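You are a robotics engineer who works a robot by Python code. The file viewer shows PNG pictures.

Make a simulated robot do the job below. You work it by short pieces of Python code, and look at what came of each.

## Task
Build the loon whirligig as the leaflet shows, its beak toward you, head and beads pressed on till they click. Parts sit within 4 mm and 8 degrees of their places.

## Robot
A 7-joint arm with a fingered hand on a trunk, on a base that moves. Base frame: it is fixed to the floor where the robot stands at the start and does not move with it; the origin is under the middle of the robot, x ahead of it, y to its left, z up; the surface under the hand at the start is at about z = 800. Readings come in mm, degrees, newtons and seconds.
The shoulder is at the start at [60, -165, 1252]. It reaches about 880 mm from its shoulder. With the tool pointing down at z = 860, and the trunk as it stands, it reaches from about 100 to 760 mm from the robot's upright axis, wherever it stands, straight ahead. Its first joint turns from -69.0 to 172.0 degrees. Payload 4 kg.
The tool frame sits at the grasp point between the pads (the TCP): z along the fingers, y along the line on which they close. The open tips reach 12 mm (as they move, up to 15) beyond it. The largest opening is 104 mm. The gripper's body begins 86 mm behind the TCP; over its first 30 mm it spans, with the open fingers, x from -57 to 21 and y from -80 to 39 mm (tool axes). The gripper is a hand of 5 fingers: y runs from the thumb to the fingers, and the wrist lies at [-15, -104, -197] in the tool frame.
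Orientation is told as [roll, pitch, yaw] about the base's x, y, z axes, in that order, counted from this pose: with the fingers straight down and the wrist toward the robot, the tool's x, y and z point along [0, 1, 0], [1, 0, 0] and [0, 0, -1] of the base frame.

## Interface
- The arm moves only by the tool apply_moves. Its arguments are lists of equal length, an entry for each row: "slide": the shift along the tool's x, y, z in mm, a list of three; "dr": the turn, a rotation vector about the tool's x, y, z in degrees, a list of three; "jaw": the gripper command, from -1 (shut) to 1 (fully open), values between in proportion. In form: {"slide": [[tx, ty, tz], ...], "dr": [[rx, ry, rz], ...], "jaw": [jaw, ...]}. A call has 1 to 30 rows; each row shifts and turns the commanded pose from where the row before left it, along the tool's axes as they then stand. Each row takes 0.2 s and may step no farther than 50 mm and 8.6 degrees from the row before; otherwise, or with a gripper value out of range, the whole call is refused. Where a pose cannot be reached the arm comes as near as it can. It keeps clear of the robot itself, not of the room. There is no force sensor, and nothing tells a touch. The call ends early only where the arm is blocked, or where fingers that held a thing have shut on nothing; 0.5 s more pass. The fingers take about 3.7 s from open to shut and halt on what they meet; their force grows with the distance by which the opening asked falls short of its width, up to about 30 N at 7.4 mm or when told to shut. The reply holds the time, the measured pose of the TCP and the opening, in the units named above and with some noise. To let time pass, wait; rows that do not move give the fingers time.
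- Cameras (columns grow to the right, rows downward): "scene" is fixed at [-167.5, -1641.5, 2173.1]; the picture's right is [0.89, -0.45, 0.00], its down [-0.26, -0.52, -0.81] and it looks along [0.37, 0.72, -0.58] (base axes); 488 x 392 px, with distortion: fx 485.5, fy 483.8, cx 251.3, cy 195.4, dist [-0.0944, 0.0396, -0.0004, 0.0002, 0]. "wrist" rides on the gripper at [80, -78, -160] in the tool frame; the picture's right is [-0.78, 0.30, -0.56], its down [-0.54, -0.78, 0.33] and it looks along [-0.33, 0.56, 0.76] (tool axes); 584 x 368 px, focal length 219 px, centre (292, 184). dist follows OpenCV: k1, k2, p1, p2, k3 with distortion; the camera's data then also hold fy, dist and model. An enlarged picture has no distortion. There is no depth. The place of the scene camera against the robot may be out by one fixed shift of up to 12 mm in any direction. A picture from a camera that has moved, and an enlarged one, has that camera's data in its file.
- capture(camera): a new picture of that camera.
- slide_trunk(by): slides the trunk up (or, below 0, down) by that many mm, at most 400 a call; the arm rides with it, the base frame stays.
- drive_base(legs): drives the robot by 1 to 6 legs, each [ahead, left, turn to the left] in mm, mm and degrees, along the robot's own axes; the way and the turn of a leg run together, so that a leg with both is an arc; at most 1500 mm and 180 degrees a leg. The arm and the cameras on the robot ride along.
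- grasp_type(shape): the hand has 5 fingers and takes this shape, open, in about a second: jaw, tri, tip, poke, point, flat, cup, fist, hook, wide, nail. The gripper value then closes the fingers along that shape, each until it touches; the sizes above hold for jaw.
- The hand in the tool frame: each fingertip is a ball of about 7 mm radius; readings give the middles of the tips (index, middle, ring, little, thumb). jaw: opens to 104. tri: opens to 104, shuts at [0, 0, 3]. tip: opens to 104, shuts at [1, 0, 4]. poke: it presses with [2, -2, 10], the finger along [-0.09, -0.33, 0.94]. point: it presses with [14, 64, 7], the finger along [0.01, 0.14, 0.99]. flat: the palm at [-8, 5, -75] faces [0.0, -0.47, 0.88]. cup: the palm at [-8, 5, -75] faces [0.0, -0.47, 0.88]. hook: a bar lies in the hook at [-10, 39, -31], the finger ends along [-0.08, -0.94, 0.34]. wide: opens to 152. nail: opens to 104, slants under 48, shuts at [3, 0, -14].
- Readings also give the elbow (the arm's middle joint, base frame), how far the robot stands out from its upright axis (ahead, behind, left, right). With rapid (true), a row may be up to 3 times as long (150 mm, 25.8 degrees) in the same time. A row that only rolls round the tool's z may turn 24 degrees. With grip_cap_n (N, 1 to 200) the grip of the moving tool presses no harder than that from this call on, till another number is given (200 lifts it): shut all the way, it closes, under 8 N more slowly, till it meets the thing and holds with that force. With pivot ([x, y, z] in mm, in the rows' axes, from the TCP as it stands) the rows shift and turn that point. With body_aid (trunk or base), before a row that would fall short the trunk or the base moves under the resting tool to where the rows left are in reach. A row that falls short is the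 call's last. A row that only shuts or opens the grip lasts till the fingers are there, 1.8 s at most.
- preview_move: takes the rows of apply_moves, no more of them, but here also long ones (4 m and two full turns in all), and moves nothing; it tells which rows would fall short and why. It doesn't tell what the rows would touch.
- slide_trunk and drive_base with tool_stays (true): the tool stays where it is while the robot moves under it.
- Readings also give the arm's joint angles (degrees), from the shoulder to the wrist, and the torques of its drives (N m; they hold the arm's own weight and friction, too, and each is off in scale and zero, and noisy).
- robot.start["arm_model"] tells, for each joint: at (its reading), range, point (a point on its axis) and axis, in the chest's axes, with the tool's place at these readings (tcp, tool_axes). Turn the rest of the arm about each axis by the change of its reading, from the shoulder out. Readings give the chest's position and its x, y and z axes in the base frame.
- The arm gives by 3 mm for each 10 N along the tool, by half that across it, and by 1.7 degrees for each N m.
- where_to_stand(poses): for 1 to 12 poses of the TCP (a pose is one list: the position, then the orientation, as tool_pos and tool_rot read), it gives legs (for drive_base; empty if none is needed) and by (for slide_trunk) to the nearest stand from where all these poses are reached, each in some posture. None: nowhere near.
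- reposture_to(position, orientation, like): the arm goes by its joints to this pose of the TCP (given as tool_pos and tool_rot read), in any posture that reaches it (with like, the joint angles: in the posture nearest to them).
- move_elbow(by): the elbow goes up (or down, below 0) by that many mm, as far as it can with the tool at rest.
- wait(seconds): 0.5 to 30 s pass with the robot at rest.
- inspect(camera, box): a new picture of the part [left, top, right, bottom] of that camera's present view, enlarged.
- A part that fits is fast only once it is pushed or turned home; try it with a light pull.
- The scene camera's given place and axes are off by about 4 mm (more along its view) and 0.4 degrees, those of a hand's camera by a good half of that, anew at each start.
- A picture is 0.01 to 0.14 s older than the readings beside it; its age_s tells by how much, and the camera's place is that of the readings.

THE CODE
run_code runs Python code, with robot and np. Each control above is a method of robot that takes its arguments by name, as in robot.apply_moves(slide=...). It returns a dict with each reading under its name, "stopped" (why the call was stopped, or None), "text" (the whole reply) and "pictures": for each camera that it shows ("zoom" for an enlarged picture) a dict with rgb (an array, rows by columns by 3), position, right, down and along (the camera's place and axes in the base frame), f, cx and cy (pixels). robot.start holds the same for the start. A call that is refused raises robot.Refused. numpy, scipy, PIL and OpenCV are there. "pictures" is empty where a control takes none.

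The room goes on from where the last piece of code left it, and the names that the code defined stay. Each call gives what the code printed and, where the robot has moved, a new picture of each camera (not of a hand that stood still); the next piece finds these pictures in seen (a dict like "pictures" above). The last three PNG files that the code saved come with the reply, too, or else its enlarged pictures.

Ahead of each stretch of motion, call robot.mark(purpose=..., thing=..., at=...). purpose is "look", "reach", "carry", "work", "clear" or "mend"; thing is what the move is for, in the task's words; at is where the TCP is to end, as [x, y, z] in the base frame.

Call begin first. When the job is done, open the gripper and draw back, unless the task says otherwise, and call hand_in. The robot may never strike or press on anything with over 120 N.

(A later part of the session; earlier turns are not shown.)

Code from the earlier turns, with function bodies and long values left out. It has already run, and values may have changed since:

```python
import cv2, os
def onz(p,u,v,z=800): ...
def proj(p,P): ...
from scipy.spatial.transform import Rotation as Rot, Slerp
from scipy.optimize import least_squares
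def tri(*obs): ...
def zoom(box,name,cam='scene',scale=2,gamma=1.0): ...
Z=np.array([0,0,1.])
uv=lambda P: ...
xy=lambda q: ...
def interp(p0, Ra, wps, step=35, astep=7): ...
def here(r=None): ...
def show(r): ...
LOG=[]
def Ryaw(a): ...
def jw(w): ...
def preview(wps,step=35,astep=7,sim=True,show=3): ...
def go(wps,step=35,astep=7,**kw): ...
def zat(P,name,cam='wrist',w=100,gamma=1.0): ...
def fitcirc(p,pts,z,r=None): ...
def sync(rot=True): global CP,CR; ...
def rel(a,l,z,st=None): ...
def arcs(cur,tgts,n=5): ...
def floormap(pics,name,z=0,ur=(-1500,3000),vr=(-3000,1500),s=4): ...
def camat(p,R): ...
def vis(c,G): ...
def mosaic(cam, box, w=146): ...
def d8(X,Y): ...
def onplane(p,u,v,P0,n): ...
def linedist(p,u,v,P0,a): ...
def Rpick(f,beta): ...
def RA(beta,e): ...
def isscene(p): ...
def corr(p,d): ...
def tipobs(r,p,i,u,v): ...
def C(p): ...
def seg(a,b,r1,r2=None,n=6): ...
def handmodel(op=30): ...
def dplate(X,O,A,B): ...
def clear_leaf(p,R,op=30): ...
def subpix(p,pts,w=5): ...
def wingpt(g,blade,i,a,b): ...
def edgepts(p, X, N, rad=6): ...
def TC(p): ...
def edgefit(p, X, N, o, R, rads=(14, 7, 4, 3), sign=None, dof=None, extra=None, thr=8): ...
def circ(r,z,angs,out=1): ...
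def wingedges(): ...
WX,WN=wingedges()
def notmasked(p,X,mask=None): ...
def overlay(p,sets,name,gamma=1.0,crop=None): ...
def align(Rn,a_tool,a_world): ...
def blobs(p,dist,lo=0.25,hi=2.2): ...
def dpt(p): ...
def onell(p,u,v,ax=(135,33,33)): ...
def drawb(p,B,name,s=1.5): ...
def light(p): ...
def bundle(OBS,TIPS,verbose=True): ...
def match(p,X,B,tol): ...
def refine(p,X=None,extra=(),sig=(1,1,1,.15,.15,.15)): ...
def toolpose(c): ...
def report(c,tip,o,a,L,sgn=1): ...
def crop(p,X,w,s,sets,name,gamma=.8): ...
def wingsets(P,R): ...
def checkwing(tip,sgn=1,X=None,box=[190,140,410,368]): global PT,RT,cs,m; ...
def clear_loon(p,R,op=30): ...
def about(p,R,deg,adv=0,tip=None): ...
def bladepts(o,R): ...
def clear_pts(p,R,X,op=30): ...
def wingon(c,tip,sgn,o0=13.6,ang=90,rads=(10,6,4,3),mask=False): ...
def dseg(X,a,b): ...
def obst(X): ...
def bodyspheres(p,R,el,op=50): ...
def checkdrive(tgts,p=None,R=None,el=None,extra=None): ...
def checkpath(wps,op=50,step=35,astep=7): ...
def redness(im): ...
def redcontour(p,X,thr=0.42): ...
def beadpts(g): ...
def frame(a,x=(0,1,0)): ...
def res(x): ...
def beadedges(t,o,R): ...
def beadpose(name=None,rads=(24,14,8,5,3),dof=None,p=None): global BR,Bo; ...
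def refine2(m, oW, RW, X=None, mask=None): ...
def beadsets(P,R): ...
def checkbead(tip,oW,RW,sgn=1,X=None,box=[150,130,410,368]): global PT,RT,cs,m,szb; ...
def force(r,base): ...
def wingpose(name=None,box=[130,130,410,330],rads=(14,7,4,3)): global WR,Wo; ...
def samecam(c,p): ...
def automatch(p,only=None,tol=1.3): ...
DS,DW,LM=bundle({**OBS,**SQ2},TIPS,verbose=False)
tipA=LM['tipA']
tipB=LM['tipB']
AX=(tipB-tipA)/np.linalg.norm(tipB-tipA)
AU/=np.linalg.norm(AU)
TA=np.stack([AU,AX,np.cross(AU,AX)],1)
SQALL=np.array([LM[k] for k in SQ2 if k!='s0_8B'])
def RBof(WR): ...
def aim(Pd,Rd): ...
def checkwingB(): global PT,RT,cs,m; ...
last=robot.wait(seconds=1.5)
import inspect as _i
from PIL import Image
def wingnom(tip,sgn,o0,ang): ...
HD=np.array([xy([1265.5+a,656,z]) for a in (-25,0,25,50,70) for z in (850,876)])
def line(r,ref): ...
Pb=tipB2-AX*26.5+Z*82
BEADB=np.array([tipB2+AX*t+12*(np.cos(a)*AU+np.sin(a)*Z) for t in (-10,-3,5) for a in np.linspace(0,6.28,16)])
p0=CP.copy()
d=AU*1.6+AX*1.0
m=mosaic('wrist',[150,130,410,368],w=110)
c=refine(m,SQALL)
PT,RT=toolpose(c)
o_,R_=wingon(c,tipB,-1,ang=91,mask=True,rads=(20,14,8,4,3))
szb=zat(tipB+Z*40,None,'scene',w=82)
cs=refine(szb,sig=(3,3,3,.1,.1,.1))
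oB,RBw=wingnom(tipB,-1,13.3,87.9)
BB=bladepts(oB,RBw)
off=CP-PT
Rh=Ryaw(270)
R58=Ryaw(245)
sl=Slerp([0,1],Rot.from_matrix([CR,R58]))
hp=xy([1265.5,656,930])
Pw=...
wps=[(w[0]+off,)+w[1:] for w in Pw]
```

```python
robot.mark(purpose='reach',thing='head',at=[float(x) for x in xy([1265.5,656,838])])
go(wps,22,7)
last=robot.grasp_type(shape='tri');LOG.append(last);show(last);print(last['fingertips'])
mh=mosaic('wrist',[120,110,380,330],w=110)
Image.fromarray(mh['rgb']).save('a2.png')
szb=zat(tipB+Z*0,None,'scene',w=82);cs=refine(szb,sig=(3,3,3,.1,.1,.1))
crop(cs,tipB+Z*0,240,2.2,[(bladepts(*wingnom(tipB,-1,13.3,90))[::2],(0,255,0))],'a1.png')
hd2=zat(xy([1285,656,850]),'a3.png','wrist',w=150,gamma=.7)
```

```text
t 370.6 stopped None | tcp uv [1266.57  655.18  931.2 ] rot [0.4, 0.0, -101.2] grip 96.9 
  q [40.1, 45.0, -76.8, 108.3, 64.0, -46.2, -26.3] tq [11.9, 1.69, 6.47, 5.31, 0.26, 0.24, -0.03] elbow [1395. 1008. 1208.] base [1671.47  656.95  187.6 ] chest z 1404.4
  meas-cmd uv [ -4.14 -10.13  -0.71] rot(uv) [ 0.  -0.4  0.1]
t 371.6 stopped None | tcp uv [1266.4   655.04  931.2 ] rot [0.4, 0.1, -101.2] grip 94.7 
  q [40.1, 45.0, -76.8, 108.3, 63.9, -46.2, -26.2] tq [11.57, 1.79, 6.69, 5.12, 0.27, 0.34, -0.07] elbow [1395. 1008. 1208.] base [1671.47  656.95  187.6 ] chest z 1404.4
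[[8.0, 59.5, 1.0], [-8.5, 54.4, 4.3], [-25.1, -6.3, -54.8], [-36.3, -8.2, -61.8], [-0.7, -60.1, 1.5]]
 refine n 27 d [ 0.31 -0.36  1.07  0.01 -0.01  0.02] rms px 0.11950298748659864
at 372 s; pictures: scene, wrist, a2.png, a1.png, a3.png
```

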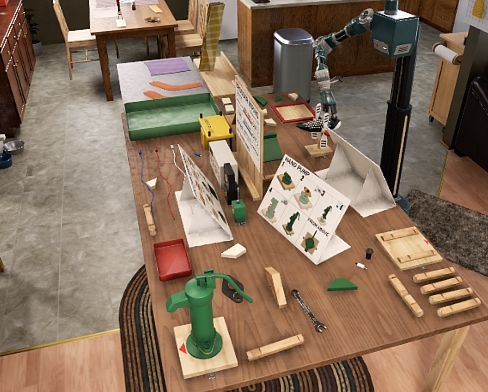

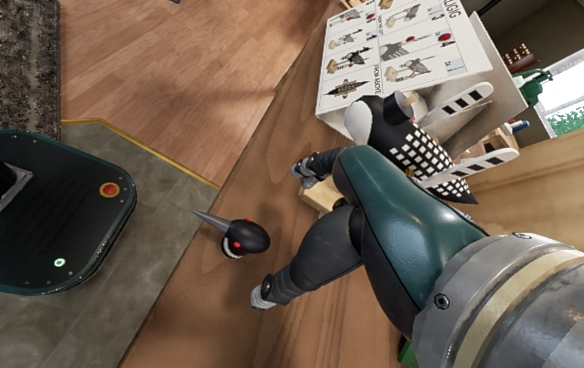

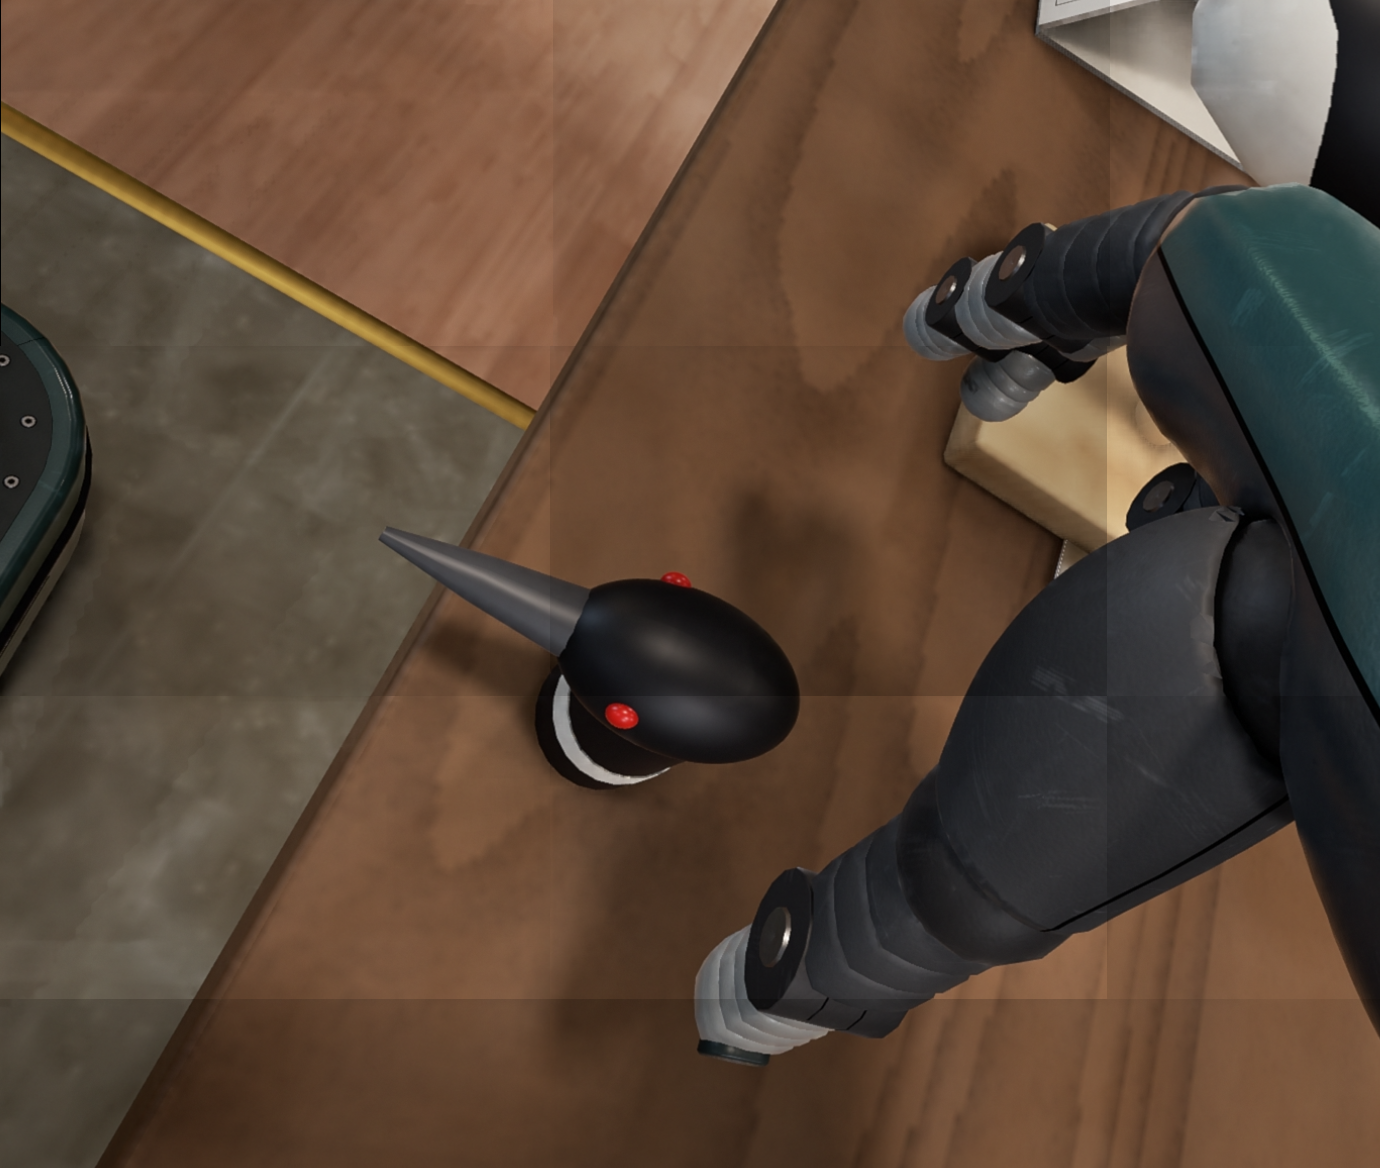

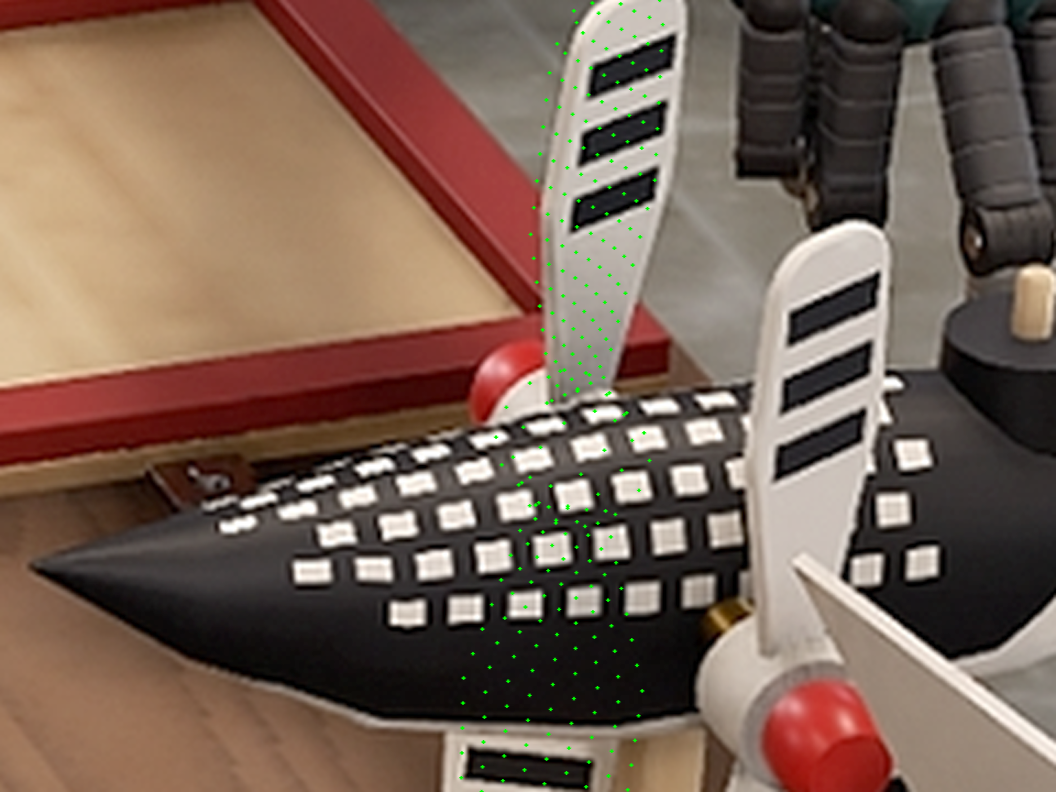

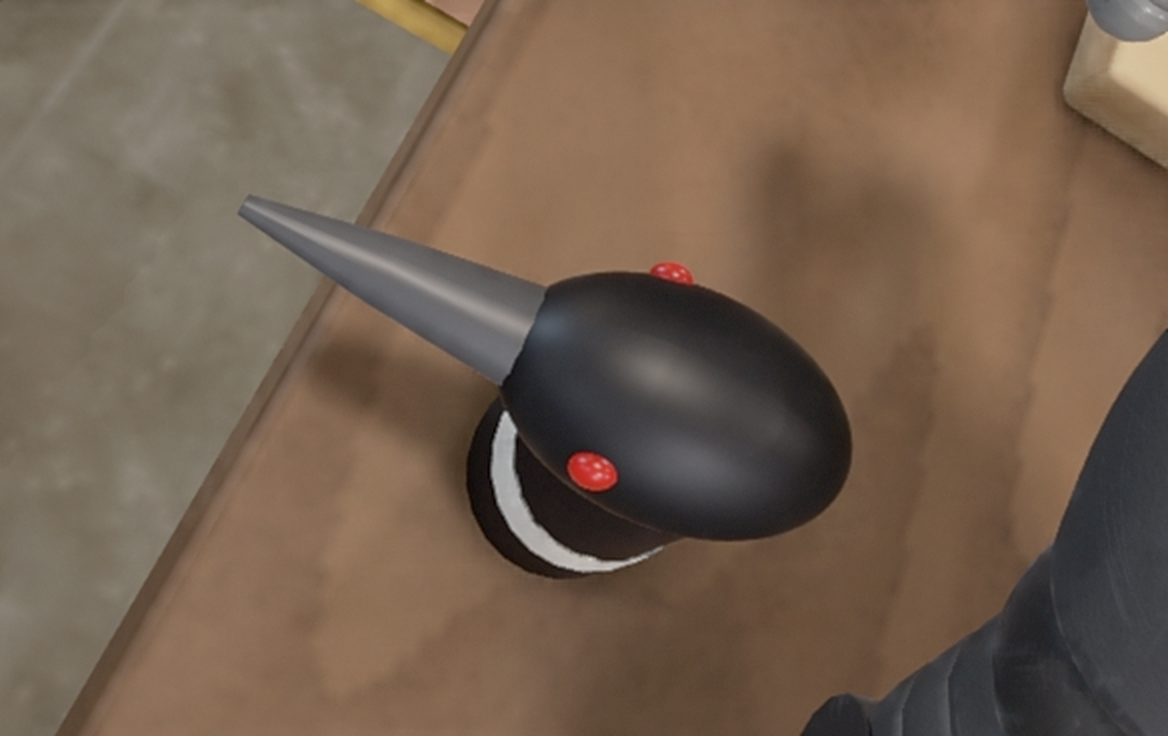

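```python
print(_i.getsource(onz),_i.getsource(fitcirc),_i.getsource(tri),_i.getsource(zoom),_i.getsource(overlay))
ml=mosaic('wrist',[330,70,530,210],w=100);cl=refine(ml,SQALL,sig=(2,2,2,.2,.2,.2));PT,RT=toolpose(cl);print(uv(PT))
oB,RBw=wingon(cl,tipB,-1,ang=87.5,mask=True);oA_,RA_=wingon(cl,tipA,1,ang=90,mask=True)
ch=samecam(cl,hd2)
foot=[(487,412),(472,447),(467,485),(474,520),(494,550),(525,571),(560,578),(585,574)]
for cam in (ch,C(hd2)):
    F=np.array([uv(onz(cam,*q,800)) for q in foot]) if onz.__code__.co_argcount==4 else np.array([uv(onz(cam,q,800)) for q in foot])
    s=least_squares(lambda x:np.linalg.norm(F[:,:2]-x[:2],axis=1)-x[2],[1265,656,17]);s2=least_squares(lambda x:np.linalg.norm(F[:,:2]-x[:2],axis=1)-17.3,[1265,656])
    print(s.x,s2.x,s2.fun)
overlay(cl,[(SQALL,(255,0,255)),(LM['peg'][None],(0,255,0)),(oB+WX@RBw.T,(255,0,0))],'a1.png',.7)
```

```text
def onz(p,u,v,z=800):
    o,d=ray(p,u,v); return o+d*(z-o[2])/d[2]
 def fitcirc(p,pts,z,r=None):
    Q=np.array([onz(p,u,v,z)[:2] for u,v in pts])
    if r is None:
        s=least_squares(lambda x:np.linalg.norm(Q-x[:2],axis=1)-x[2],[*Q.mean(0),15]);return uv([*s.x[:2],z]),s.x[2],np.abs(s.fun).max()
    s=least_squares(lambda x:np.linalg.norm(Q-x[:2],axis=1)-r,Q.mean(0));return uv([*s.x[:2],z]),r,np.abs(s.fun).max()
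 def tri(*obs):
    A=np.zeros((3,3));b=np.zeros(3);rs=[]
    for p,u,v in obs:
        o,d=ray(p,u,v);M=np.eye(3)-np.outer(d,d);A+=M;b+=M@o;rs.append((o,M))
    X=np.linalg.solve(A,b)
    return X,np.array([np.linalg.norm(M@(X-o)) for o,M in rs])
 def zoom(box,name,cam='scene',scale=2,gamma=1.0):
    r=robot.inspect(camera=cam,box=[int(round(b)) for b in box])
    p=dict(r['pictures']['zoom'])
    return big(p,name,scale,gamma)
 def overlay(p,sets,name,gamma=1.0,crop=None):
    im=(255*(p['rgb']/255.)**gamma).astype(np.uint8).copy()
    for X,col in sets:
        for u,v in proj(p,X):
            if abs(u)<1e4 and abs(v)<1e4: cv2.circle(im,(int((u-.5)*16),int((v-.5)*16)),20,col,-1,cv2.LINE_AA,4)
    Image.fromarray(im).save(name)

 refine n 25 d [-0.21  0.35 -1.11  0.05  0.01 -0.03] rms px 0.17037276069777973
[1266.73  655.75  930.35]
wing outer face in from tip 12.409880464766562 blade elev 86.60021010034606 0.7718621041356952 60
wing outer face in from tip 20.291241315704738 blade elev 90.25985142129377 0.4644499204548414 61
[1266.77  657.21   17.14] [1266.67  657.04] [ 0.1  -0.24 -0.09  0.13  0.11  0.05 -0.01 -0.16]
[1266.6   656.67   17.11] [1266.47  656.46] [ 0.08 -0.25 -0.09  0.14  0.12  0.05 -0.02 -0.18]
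at 372 s; pictures: a1.png
```

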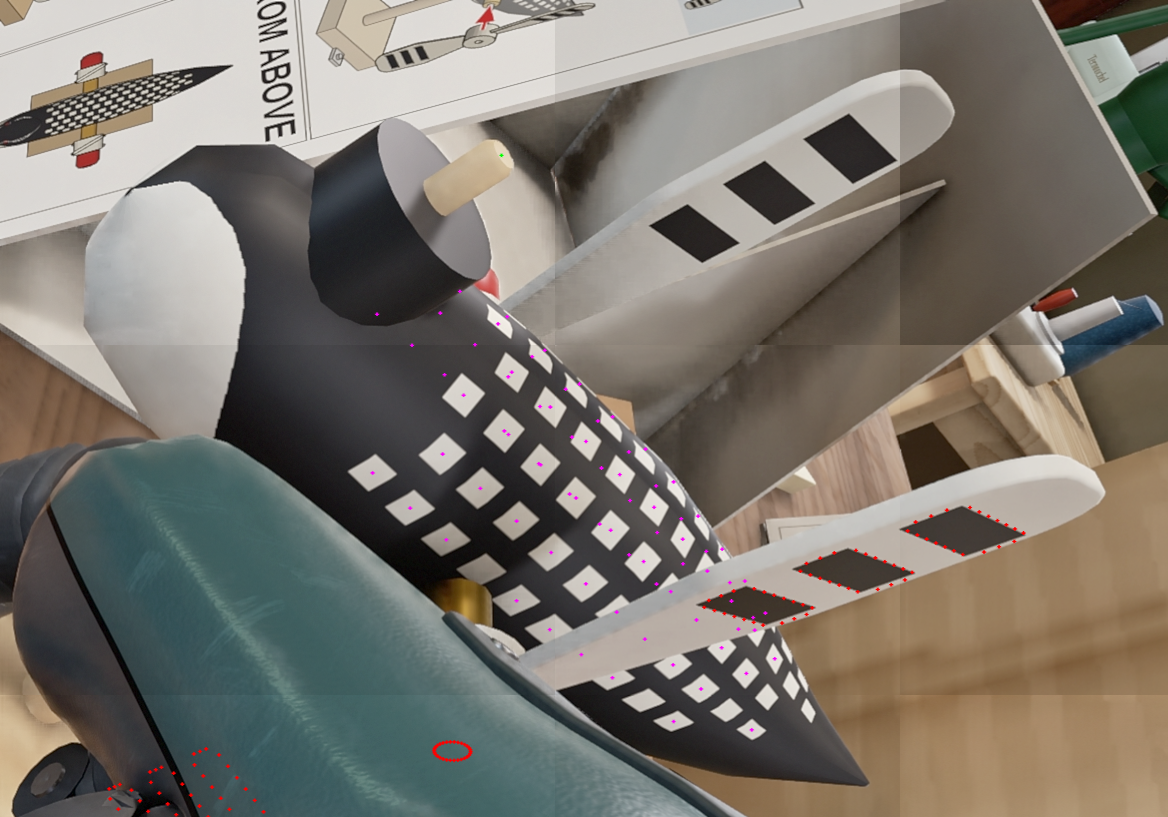

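```python
HF=xy([1266.7,657.0,800])
for z in (856,858,860):
    b=uv(onz(ch,244,205,z))-uv(HF);print(z,b,np.degrees(np.arctan2(b[1],b[0])))
for z in (862,865,868):
    e1=uv(onz(ch,592,471,z))-uv(HF);e2=uv(onz(ch,671,278,z))-uv(HF);print(e1,e2,np.degrees(np.arctan2(-(e1-e2)[0],(e1-e2)[1])))
off=CP-PT;Rg=Ryaw(270);Rp=Ryaw(270.7);peg=LM['peg']
wps=[(HF+Z*37.5+off,Rg,0),(HF+Z*120+off,Rg,0),(xy([1258,620,1030])+off,Rg,0),(xy([1238,540,1085])+off,Rp,0),(peg+Z*58+off,Rp,0),(peg+Z*15+off,Rp,0)]
preview(wps,35,7,show=2)
```

```text
856 [70.38  2.7  56.  ] 2.195580973356973
858 [70.45  3.32 58.  ] 2.697037761102942
860 [70.52  3.94 60.  ] 3.197033086676959
[13.68 14.57 62.  ] [ 15.11 -14.99  62.  ] 2.7854821543943187
[14.53 15.37 65.  ] [ 15.95 -13.8   65.  ] 2.785482154393523
[15.38 16.17 68.  ] [ 16.78 -12.62  68.  ] 2.785482154394071
0 tcp [1271.  666.  901.] q [ 36.  47. -78. 110.  59. -43. -26.] err 0.0 elbow [1361. 1061. 1183.] wrist [1256.  770. 1098.]
2 tcp [1271.  667.  839.] q [ 34.  43. -80.  99.  61. -36. -33.] err 0.0 elbow [1367. 1044. 1164.] wrist [1256.  771. 1036.]
4 tcp [1271.  667.  894.] q [ 36.  47. -78. 109.  59. -42. -26.] err 0.0 elbow [1362. 1060. 1182.] wrist [1256.  771. 1091.]
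6 tcp [1269.  657.  949.] q [ 40.  48. -76. 116.  59. -48. -21.] err 0.0 elbow [1351. 1063. 1195.] wrist [1254.  762. 1146.]
8 tcp [1264.  639. 1004.] q [ 45.  46. -73. 121.  61. -56. -15.] err 0.0 elbow [1331. 1053. 1204.] wrist [1249.  743. 1201.]
10 tcp [1255.  603. 1050.] q [ 50.  40. -72. 121.  63. -63.  -9.] err 0.0 elbow [1300. 1020. 1207.] wrist [1240.  707. 1247.]
12 tcp [1242.  550. 1087.] q [ 56.  30. -71. 116.  64. -68.  -5.] err 0.0 elbow [1266.  964. 1212.] wrist [1226.  654. 1284.]
14 tcp [1217.  499. 1077.] q [ 58.  21. -72. 105.  64. -67.  -7.] err 0.0 elbow [1252.  913. 1210.] wrist [1201.  603. 1275.]
16 tcp [1217.  499. 1034.] q [ 54.  21. -74. 102.  61. -63. -10.] err 0.0 elbow [1264.  915. 1193.] wrist [1201.  603. 1232.]
17 every row is in reach
fingertips at the last pose, as now bent (base frame): [[1281.0, 182.0, 1028.0], [1264.0, 187.0, 1027.0], [1260.0, 253.0, 1086.0], [1249.0, 256.0, 1093.0], [1295.0, 301.0, 1031.0]]
at 372 s; pictures: scene, wrist
```

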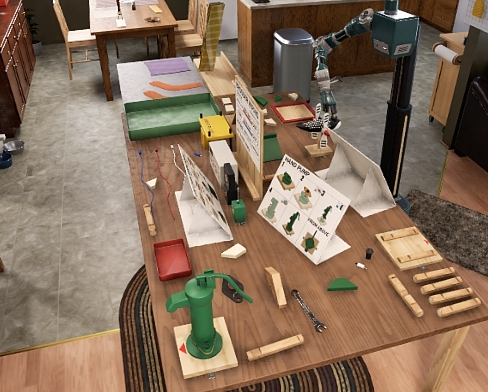

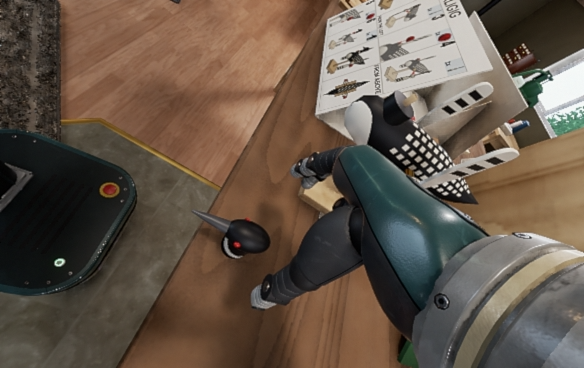

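```python
Rg=Ryaw(272.8)
p1,R1=aim(HF+Z*37.5,Rg)
go([(p1+Z*50,R1,jw(64),11),(p1,R1,jw(52),10)],11,3)
print(last['fingertips'])
hd3=zoom([180,170,330,265],'a3.png','wrist',gamma=.7)
c3=C(hd3);print(uv(toolpose(c3)[0]))
overlay(c3,[(HF+circ(17.3,0,range(0,360,8))[0],(0,255,0))],'a2.png',.6)
```

```text
t 373.9 stopped None | tcp uv [1267.12  659.57  836.9 ] rot [-0.1, -0.1, -98.7] grip 52.1 
  q [34.8, 39.6, -79.5, 92.4, 69.0, -37.5, -42.4] tq [11.01, 1.87, 5.57, 5.73, 0.34, 0.35, -0.11] elbow [1402.  988. 1182.] base [1671.57  656.97  187.6 ] chest z 1403.8
  meas-cmd uv [-3.56 -6.98 -2.17] rot(uv) [-0.07 -0.39 -0.13]
[[7.9, 32.6, 4.5], [-9.2, 32.7, 3.8], [-24.7, -7.8, -56.7], [-36.3, -8.2, -61.8], [-0.2, -33.9, 3.0]]
[1266.17  659.22  835.17]
at 374 s; pictures: scene, wrist, a3.png, a2.png
```

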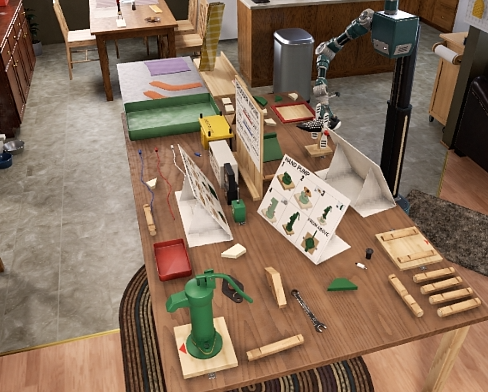

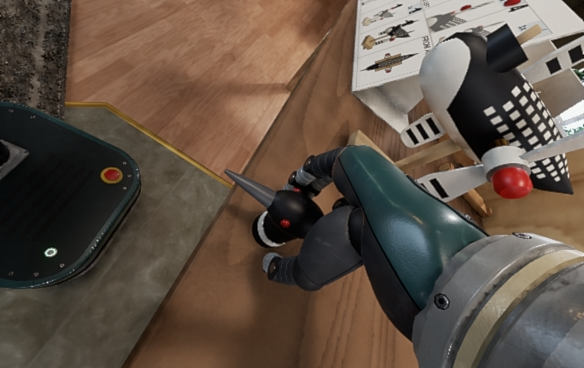

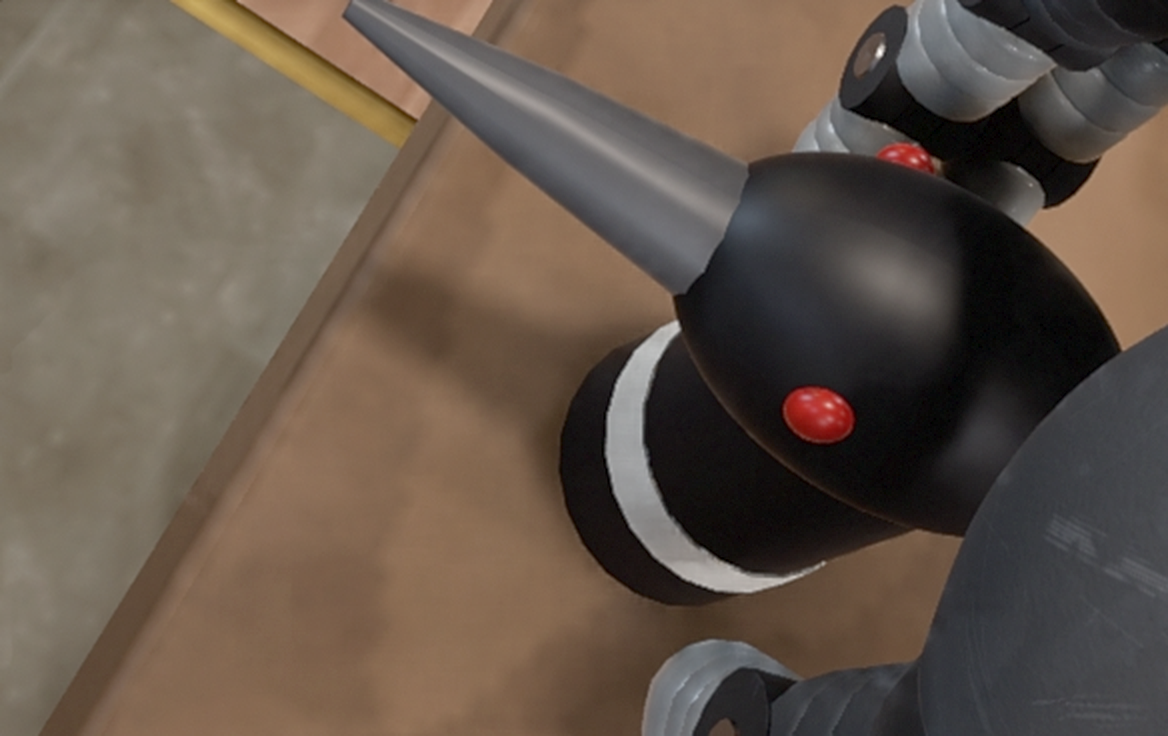

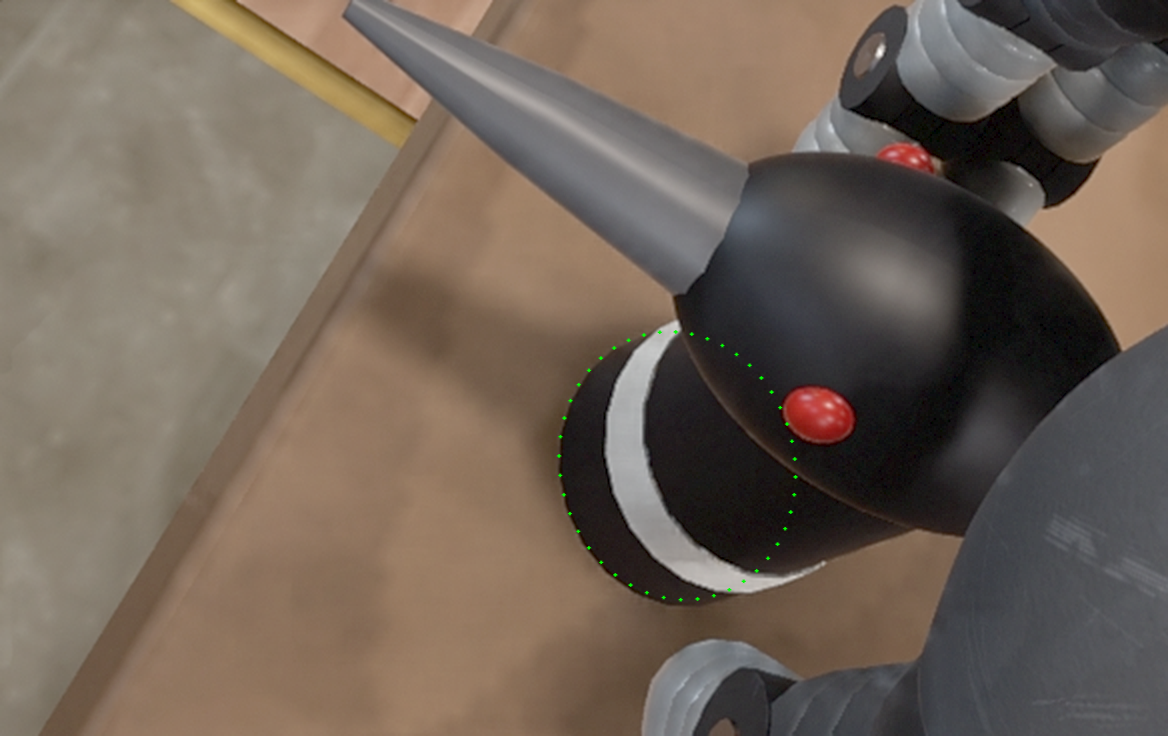

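```python
ml=mosaic('wrist',[400,20,584,220],w=100);cl3=refine(ml,SQALL,sig=(2,2,2,.15,.15,.15));PT,RT=toolpose(cl3);print(uv(PT))
oB,RBw=wingon(cl3,tipB,-1,ang=87,mask=True)
overlay(cl3,[(SQALL,(255,0,255)),(LM['peg'][None],(0,255,0)),(oB+WX@RBw.T,(255,0,0))],'a1.png',.7)
HBOX=[205,150,345,265]
hd3=mosaic('wrist',HBOX,w=100);c3=samecam(cl3,hd3)
def ellsil(cp,cen,rad,angs):
    q=(cp-cen)/rad;d=np.linalg.norm(q);n=q/d;e1=np.cross([0,0,1.],n);e1/=np.linalg.norm(e1);e2=np.cross(n,e1);a=np.radians(angs)
    f=lambda a_,s:cen+rad*(n/d+s*np.sqrt(1-1/d**2)*(np.outer(np.cos(a_),e1)+np.outer(np.sin(a_),e2)))
    return f(a,1),np.c_[f(a,1.02),f(a+.01,1)]
HG=np.array([17.2,17.2,9.5,17.0,17.5, 6,60,26,16,16, 15,14.6,65,3, 60,7.5,58,1.4,70.5])
def headedges(cp,G):
    az=np.degrees(np.arctan2(cp[1],cp[0]));out=[]
    for k,(r,z) in enumerate([(G[0],0),(G[1],G[2]),(G[3],G[4])]): out.append((*circ(r,z,az+np.arange(-72,73,6)),k))
    cen=np.array([G[5],0,G[6]]);out.append((*ellsil(cp,cen,G[7:10],np.arange(0,360,6.)),3))
    for s in (1,-1): out.append((*ellsil(cp,np.array([G[10],s*G[11],G[12]]),np.ones(3)*G[13],np.arange(0,360,20.)),4 if s>0 else 5))
    for s in (1,-1):
        xs=np.arange(34,69,2.5);t=(xs-30)/40.5
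        def f(xs,dr):
            t=(xs-30)/40.5;Cc=np.c_[xs,0*xs,G[14]+(G[16]-G[14])*t];r=G[15]+(G[17]-G[15])*t+dr
            n=np.cross([1.,0,0],cp-Cc);n/=np.linalg.norm(n,axis=1)[:,None];return Cc+s*n*r[:,None]
        out.append((f(xs,0),np.c_[f(xs,.2),f(xs+.2,0)],6))
    T=np.array([[G[18],y,G[16]] for y in (-.3,0,.3)]);out.append((T,np.c_[T+[.2,0,0],T+[0,.2,0]],7))
    return np.concatenate([o[0] for o in out]),np.concatenate([o[1] for o in out]),np.concatenate([[o[2]]*len(o[0]) for o in out])
def headobs(c,o,R,G,rad,thr=7):
    cp=R.T@(c['position']-o);X,N,K=headedges(cp,G)
    cen=np.array([G[5],0,G[6]]);S=X[:,None]+np.linspace(1.5,80,80)[None,:,None]*((cp-X)/np.linalg.norm(cp-X,axis=1)[:,None])[:,None]
    vis=(np.linalg.norm((S-cen)/G[7:10],axis=2).min(1)>np.where(np.isin(K,(3,4)),0.9,1.03))
    vis&=~((K==3)&((X[:,0]>25)|(X[:,0]<-8)))
    g=cv2.GaussianBlur((255*(c['rgb']/255.)**.7).astype(np.float32),(0,0),1.0)
    a=proj(c,o+X@R.T);tn=proj(c,o+N[:,3:]@R.T)-a;n=np.c_[-tn[:,1],tn[:,0]];n/=np.linalg.norm(n,axis=1)[:,None]
    t=np.arange(-rad,rad+.01,.25);Sx=(a[:,None]+t[None,:,None]*n[:,None]-0.5).astype(np.float32)
    I=cv2.remap(g,Sx[...,0],Sx[...,1],cv2.INTER_LINEAR);Gr=np.linalg.norm(I[:,4:]-I[:,:-4],axis=2)
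    return a+t[2:-2][Gr.argmax(1)][:,None]*n,n,vis&(Gr.max(1)>thr)
def headres(c,o,R,G,ob):
    X,N,K=headedges(R.T@(c['position']-o),G);return ((proj(c,o+X@R.T)-ob[0])*ob[1]).sum(1)[ob[2]]
RH=lambda a:Rot.from_euler('z',a-11.3,degrees=True).as_matrix()
x=np.r_[HG,0,0,2.8,0,0,0]
for rad in (14,9,6,4,3):
    P=lambda x:[(ch,HF+xy([x[19],x[20],0]),RH(x[21])),(c3,HF+xy([x[19],x[20],0])+x[22:25],RH(x[21]))]
    obs=[headobs(*v,x[:19],rad) for v in P(x)]
    s=least_squares(lambda x:np.r_[np.concatenate([headres(*v,x[:19],ob) for v,ob in zip(P(x),obs)]),x[22:25]/0.5,(x[:19]-HG)/5],x,loss='cauchy',f_scale=max(.7,rad/5));x=s.x
print(x.round(2),np.median(np.abs(s.fun)));HG1=x[:19]
for v,ob,nm in zip(P(x),obs,('a2.png','a3.png')):
    X,N,K=headedges(v[2].T@(v[0]['position']-v[1]),HG1);overlay(v[0],[(v[1]+X[ob[2]]@v[2].T,(0,255,0))],nm,.7)
Ho,HR=RT.T@(P(x)[1][1]-PT),RT.T@P(x)[1][2];print(Ho,HR)
```

```text
refine n 20 d [ 0.71 -1.11 -2.03  0.1  -0.05 -0.03] rms px 0.24773134048527234
[1267.18  659.09  837.45]
wing outer face in from tip 12.879193016302684 blade elev 87.72870468999714 0.27153281740859664 25
[17.72 17.57 13.09 17.57 13.1   5.14 57.76 27.42 16.84 18.22 14.74 14.78 63.55  2.61 56.7   7.67 56.41  1.77 70.83 -0.21 -0.4   2.56  0.11 -0.17  0.62] 0.3177511989881283
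[-0.74  2.52 36.84] [[ 1.  0.  0.]
 [ 0. -1.  0.]
 [ 0. -0. -1.]]
at 374 s; pictures: a1.png, a2.png, a3.png
```

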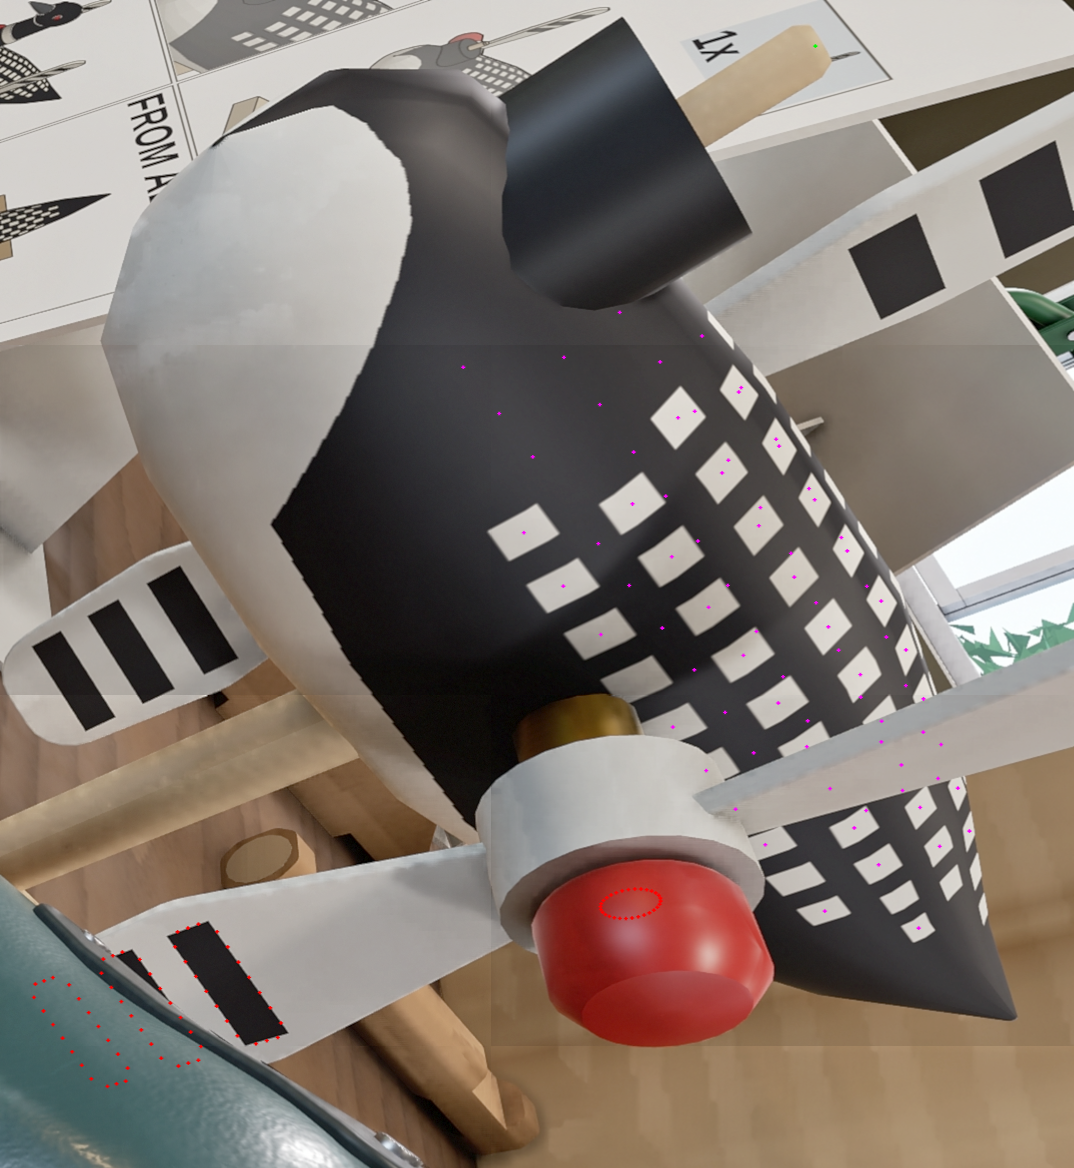

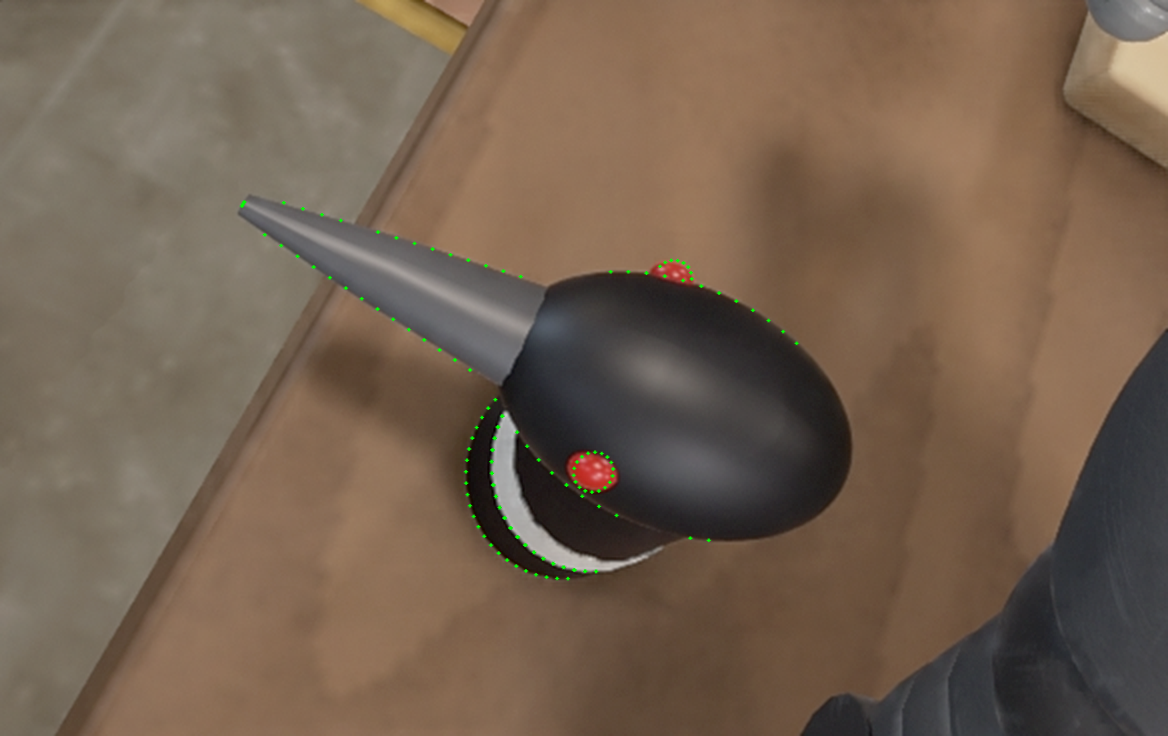

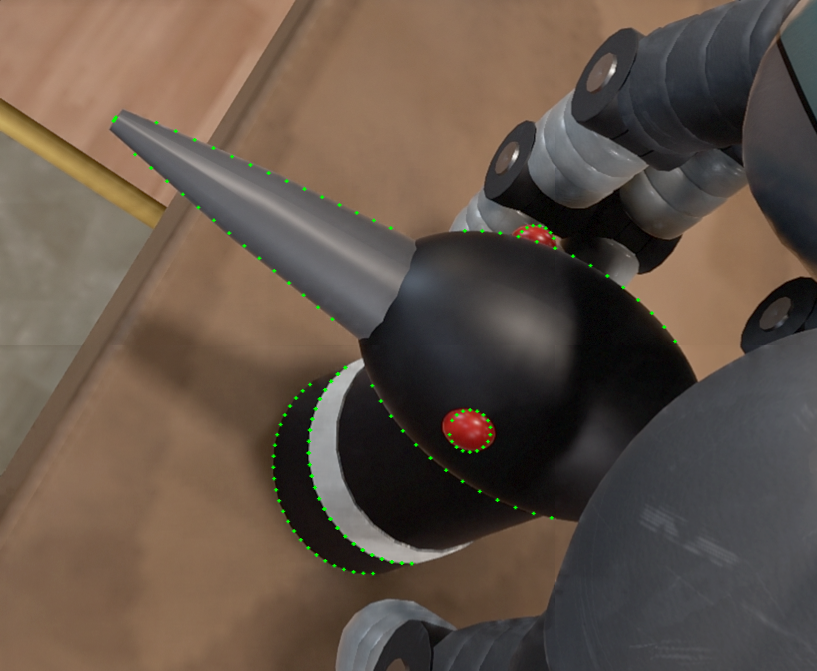

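```python
src=_i.getsource(headedges).replace("np.ones(3)*G[13]","np.array([1.2,.85,1.1])*G[13]");exec(src)
HG=HG1.copy();HG[4]=22.8;HG[3]=17.3;x[:19]=HG
for rad in (7,6,4,3,3):
    obs=[headobs(*v,x[:19],rad) for v in P(x)]
    s=least_squares(lambda x:np.r_[np.concatenate([headres(*v,x[:19],ob) for v,ob in zip(P(x),obs)]),x[22:25]/0.5,(x[:19]-HG)/5],x,loss='cauchy',f_scale=max(.7,rad/5));x=s.x
print(x.round(2),np.median(np.abs(s.fun)));HG1=x[:19].copy()
Ho,HR=RT.T@(P(x)[1][1]-PT),RT.T@P(x)[1][2];print(Ho)
def headpose(name=None,rads=(16,10,6,4,3),init=None):
    global Ho,HR
    p=mosaic('wrist',HBOX,w=100);t=TC(p);o,R=(Ho if init is None else np.array(init,float)),HR
    for k,rad in enumerate(rads):
        ob=headobs(t,o,R,HG1,rad);f=lambda d:np.r_[headres(t,o+d[:3],Rot.from_rotvec(d[3:]/57.3).as_matrix()@R,HG1,ob),d/(1.5 if k<2 else 6)]
        s=least_squares(f,np.zeros(6),loss='cauchy',f_scale=max(.7,rad/5));o=o+s.x[:3];R=Rot.from_rotvec(s.x[3:]/57.3).as_matrix()@R
    print('head foot in tool',o,'up axis deg',np.degrees(R[:2,2]),'beak yaw',np.degrees(R[1,0]).round(2),'med',np.median(np.abs(s.fun)).round(2),ob[2].sum());Ho,HR=o,R
    if name:
        X,N,K=headedges(R.T@(t['position']-o),HG1);overlay(t,[(o+X[ob[2]]@R.T,(0,255,0))],name,.7)
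    return p
headpose('a2.png')
p1=CP+CR@np.array([-0.3,2.9,0])
go([(p1,CR,jw(47)),(p1,CR,jw(42)),(p1,CR,-1)],10,3,grip_cap_n=25)
print(last['fingertips']);BASE=[last]
headpose('a3.png',rads=(22,16,10,6,4,3),init=[-.4,-.6,36.8]);
```

```text
[17.76 17.61 13.06 16.24 20.06  5.08 57.47 27.4  16.86 18.05 14.75 14.57 62.85  2.82 56.4   7.7  56.29  1.72 70.65 -0.26 -0.48  2.61  0.39  0.    1.18] 0.3311284927485889
[-0.54  2.39 36.27]
head foot in tool [-0.54  2.41 36.27] up axis deg [0.1  0.12] beak yaw 0.07 med 0.27 155
t 375.6 stopped None | tcp uv [1266.18  655.1   837.1 ] rot [-0.1, 0.0, -98.7] grip 30.3 
  q [34.9, 39.2, -79.5, 92.3, 68.7, -37.6, -42.0] tq [11.29, 1.62, 5.9, 5.56, 0.33, 0.31, -0.04] elbow [1404.  984. 1178.] base [1671.47  656.95  187.6 ] chest z 1403.8
  meas-cmd uv [-4.34 -8.54 -1.97] rot(uv) [ 0.03 -0.39 -0.13]
[[9.7, 23.8, 4.2], [-8.4, 21.5, 3.4], [-25.4, -6.7, -60.8], [-35.7, -7.3, -65.7], [-0.9, -19.0, 2.0]]
head foot in tool [ 0.18  2.56 35.36] up axis deg [1.1  0.64] beak yaw -4.11 med 0.31 143
at 376 s; pictures: scene, wrist, a2.png, a3.png
```

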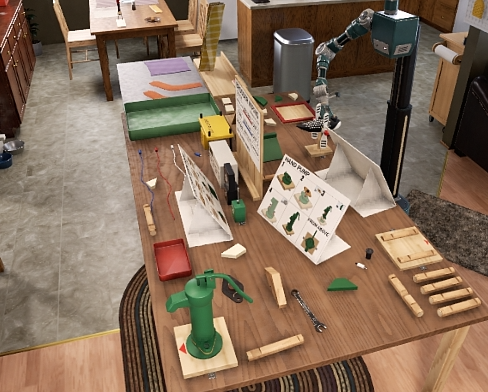

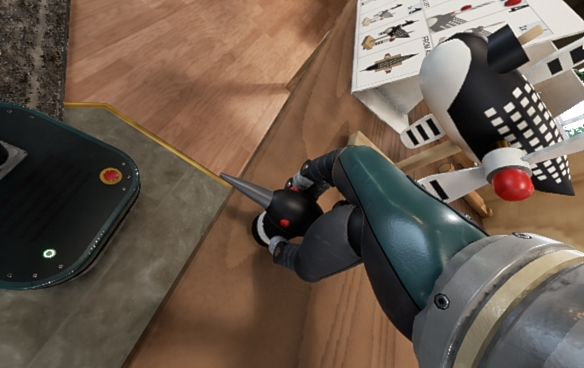

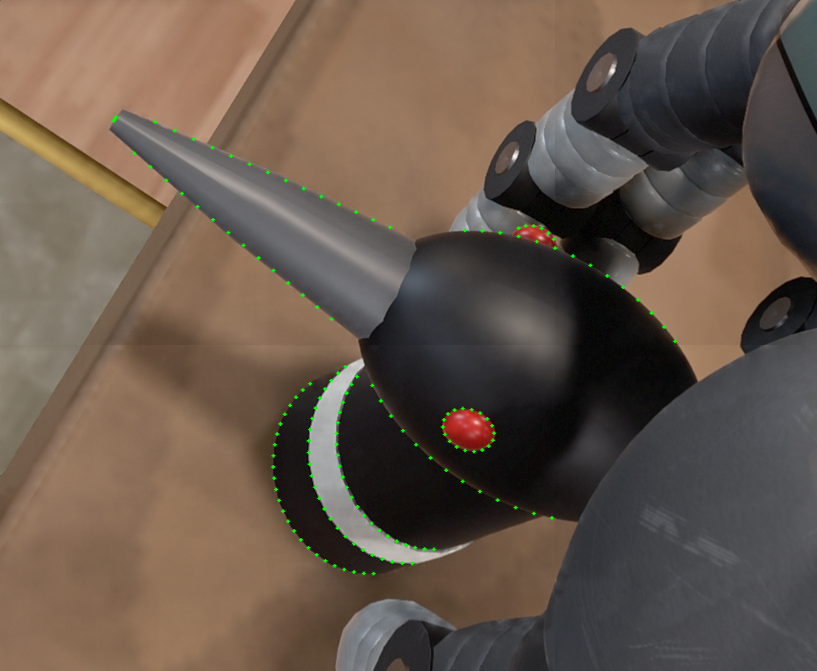

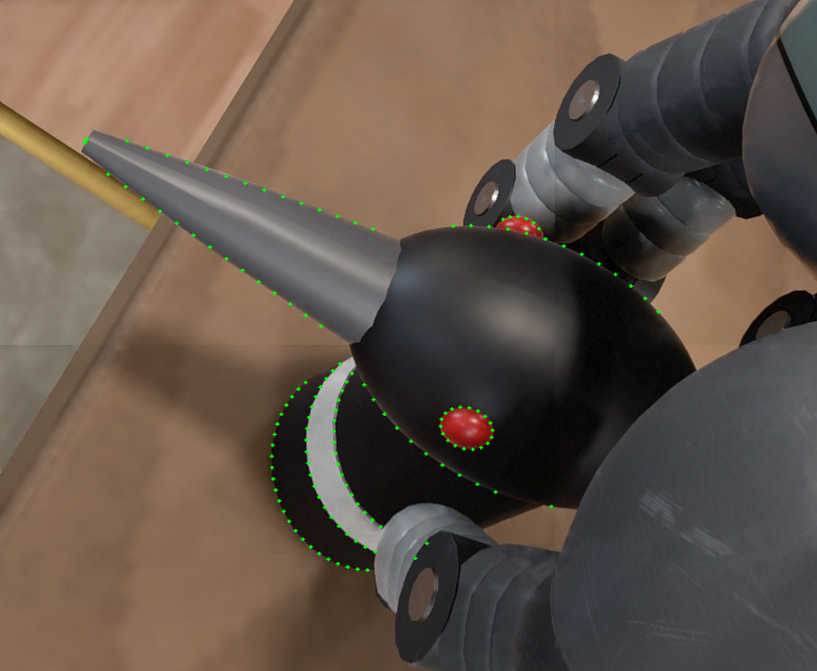

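```python
def stumpedges(cp,g):
    az=np.degrees(np.arctan2(*(cp-g[:3])[[1,0]]));out=[]
    out.append(circ(g[3],0,az+(np.arange(-180,180,6) if cp[2]>g[2]+30 else np.arange(-70,71,6))))
    d=np.linalg.norm((cp-g[:3])[:2])
    for r,zs in ((g[4],np.arange(6,13,1.)),(g[3],np.arange(-10,-1,1.5))):
        for s_ in (1,-1):
            a=np.radians(az)+s_*np.arccos(r/d);n=np.array([np.cos(a),np.sin(a),0]);X=np.array([r*n+Z*z for z in zs]);out.append((X,np.c_[X+.2*n,X+.2*Z]))
    return np.concatenate([o[0] for o in out])+g[:3],np.concatenate([o[1] for o in out])+np.r_[g[:3],g[:3]]
def findedges(c,X,N,rad,thr=7):
    g=cv2.GaussianBlur((255*(c['rgb']/255.)**.7).astype(np.float32),(0,0),1.0)
    a=proj(c,X);tn=proj(c,N[:,3:])-a;n=np.c_[-tn[:,1],tn[:,0]];n/=np.linalg.norm(n,axis=1)[:,None]
    t=np.arange(-rad,rad+.01,.25);Sx=(a[:,None]+t[None,:,None]*n[:,None]-0.5).astype(np.float32)
    I=cv2.remap(g,Sx[...,0],Sx[...,1],cv2.INTER_LINEAR);Gr=np.linalg.norm(I[:,4:]-I[:,:-4],axis=2)
    return a+t[2:-2][Gr.argmax(1)][:,None]*n,n,Gr.max(1)>thr
views=[c,cl,cl3];g=np.r_[peg-Z*16,17.5,4]
for rad in (12,8,5,3):
    obs=[findedges(v,*stumpedges(v['position'],g),rad) for v in views]
    s=least_squares(lambda g:np.concatenate([((proj(v,stumpedges(v['position'],g)[0])-o[0])*o[1]).sum(1)[o[2]] for v,o in zip(views,obs)]),g,loss='cauchy',f_scale=max(.8,rad/5));g=s.x
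print(uv(g[:3]),g[3:],np.median(np.abs(s.fun)));SG=g.copy();ST=g[:3].copy()
crop(cl,ST,150,3,[(stumpedges(cl['position'],g)[0],(0,255,0))],'a1.png')
RHd=RH(0.7)
def headaim(h): R=RHd@HR.T;return ST+Z*h-R@Ho,R
robot.mark(purpose='carry',thing='head',at=[float(v) for v in headaim(0)[0]])
off=xy([4.2,9.0,1.3]);Pd,Rd=headaim(34);Rc=Rd@RT.T@CR
sl=Slerp([0,1],Rot.from_matrix([CR,Rc]))
go([(CP+Z*20,CR,-1,10),(xy([1265,648,930])+off,CR,-1),(xy([1260,625,1005])+off,sl(.3).as_matrix(),-1),(xy([1247,580,1060])+off,sl(.6).as_matrix(),-1),(xy([1226,522,1082])+off,Rc,-1),(Pd+off,Rc,-1,14)],28,3)
BASE=[last];headpose('a3.png')
m=mosaic('wrist',[200,100,480,330],w=110);c=refine(m,SQALL,sig=(2,2,2,.15,.15,.15));PT,RT=toolpose(c)
print('foot-stump',uv(PT+RT@Ho-ST),'rot err',uv(Rot.from_matrix(RT@HR@RHd.T).as_rotvec(degrees=True)))
overlay(c,[(SQALL,(255,0,255)),(stumpedges(c['position'],SG)[0],(0,255,0)),(peg[None],(255,0,0))],'a2.png',.7)
```

```text
[1213.09  489.13 1004.96] [17.92  3.99] 0.26223281339093685
t 379.6 stopped None | tcp uv [1202.47  488.59 1068.9 ] rot [0.2, -0.3, -104.2] grip 25.8 
  q [58.4, 25.6, -74.1, 107.5, 63.5, -61.8, -4.5] tq [14.89, -1.29, 7.88, 3.29, -0.04, 0.44, -0.05] elbow [1301.  904. 1240.] base [1671.    656.76  187.7 ] chest z 1403.4
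  meas-cmd uv [-14.14 -12.54  -6.68] rot(uv) [0.25 0.3  0.49]
head foot in tool [ 0.88  2.45 35.67] up axis deg [0.56 0.98] beak yaw -5.08 med 0.46 138
 refine n 1 d [-1.88  0.79 -0.08 -0.02 -0.04  0.03] rms px 0.025211391647189885
foot-stump [-8.9  -2.37 29.06] rot err [0.66 0.25 1.46]
at 380 s; pictures: scene, wrist, a1.png, a3.png, a2.png
```

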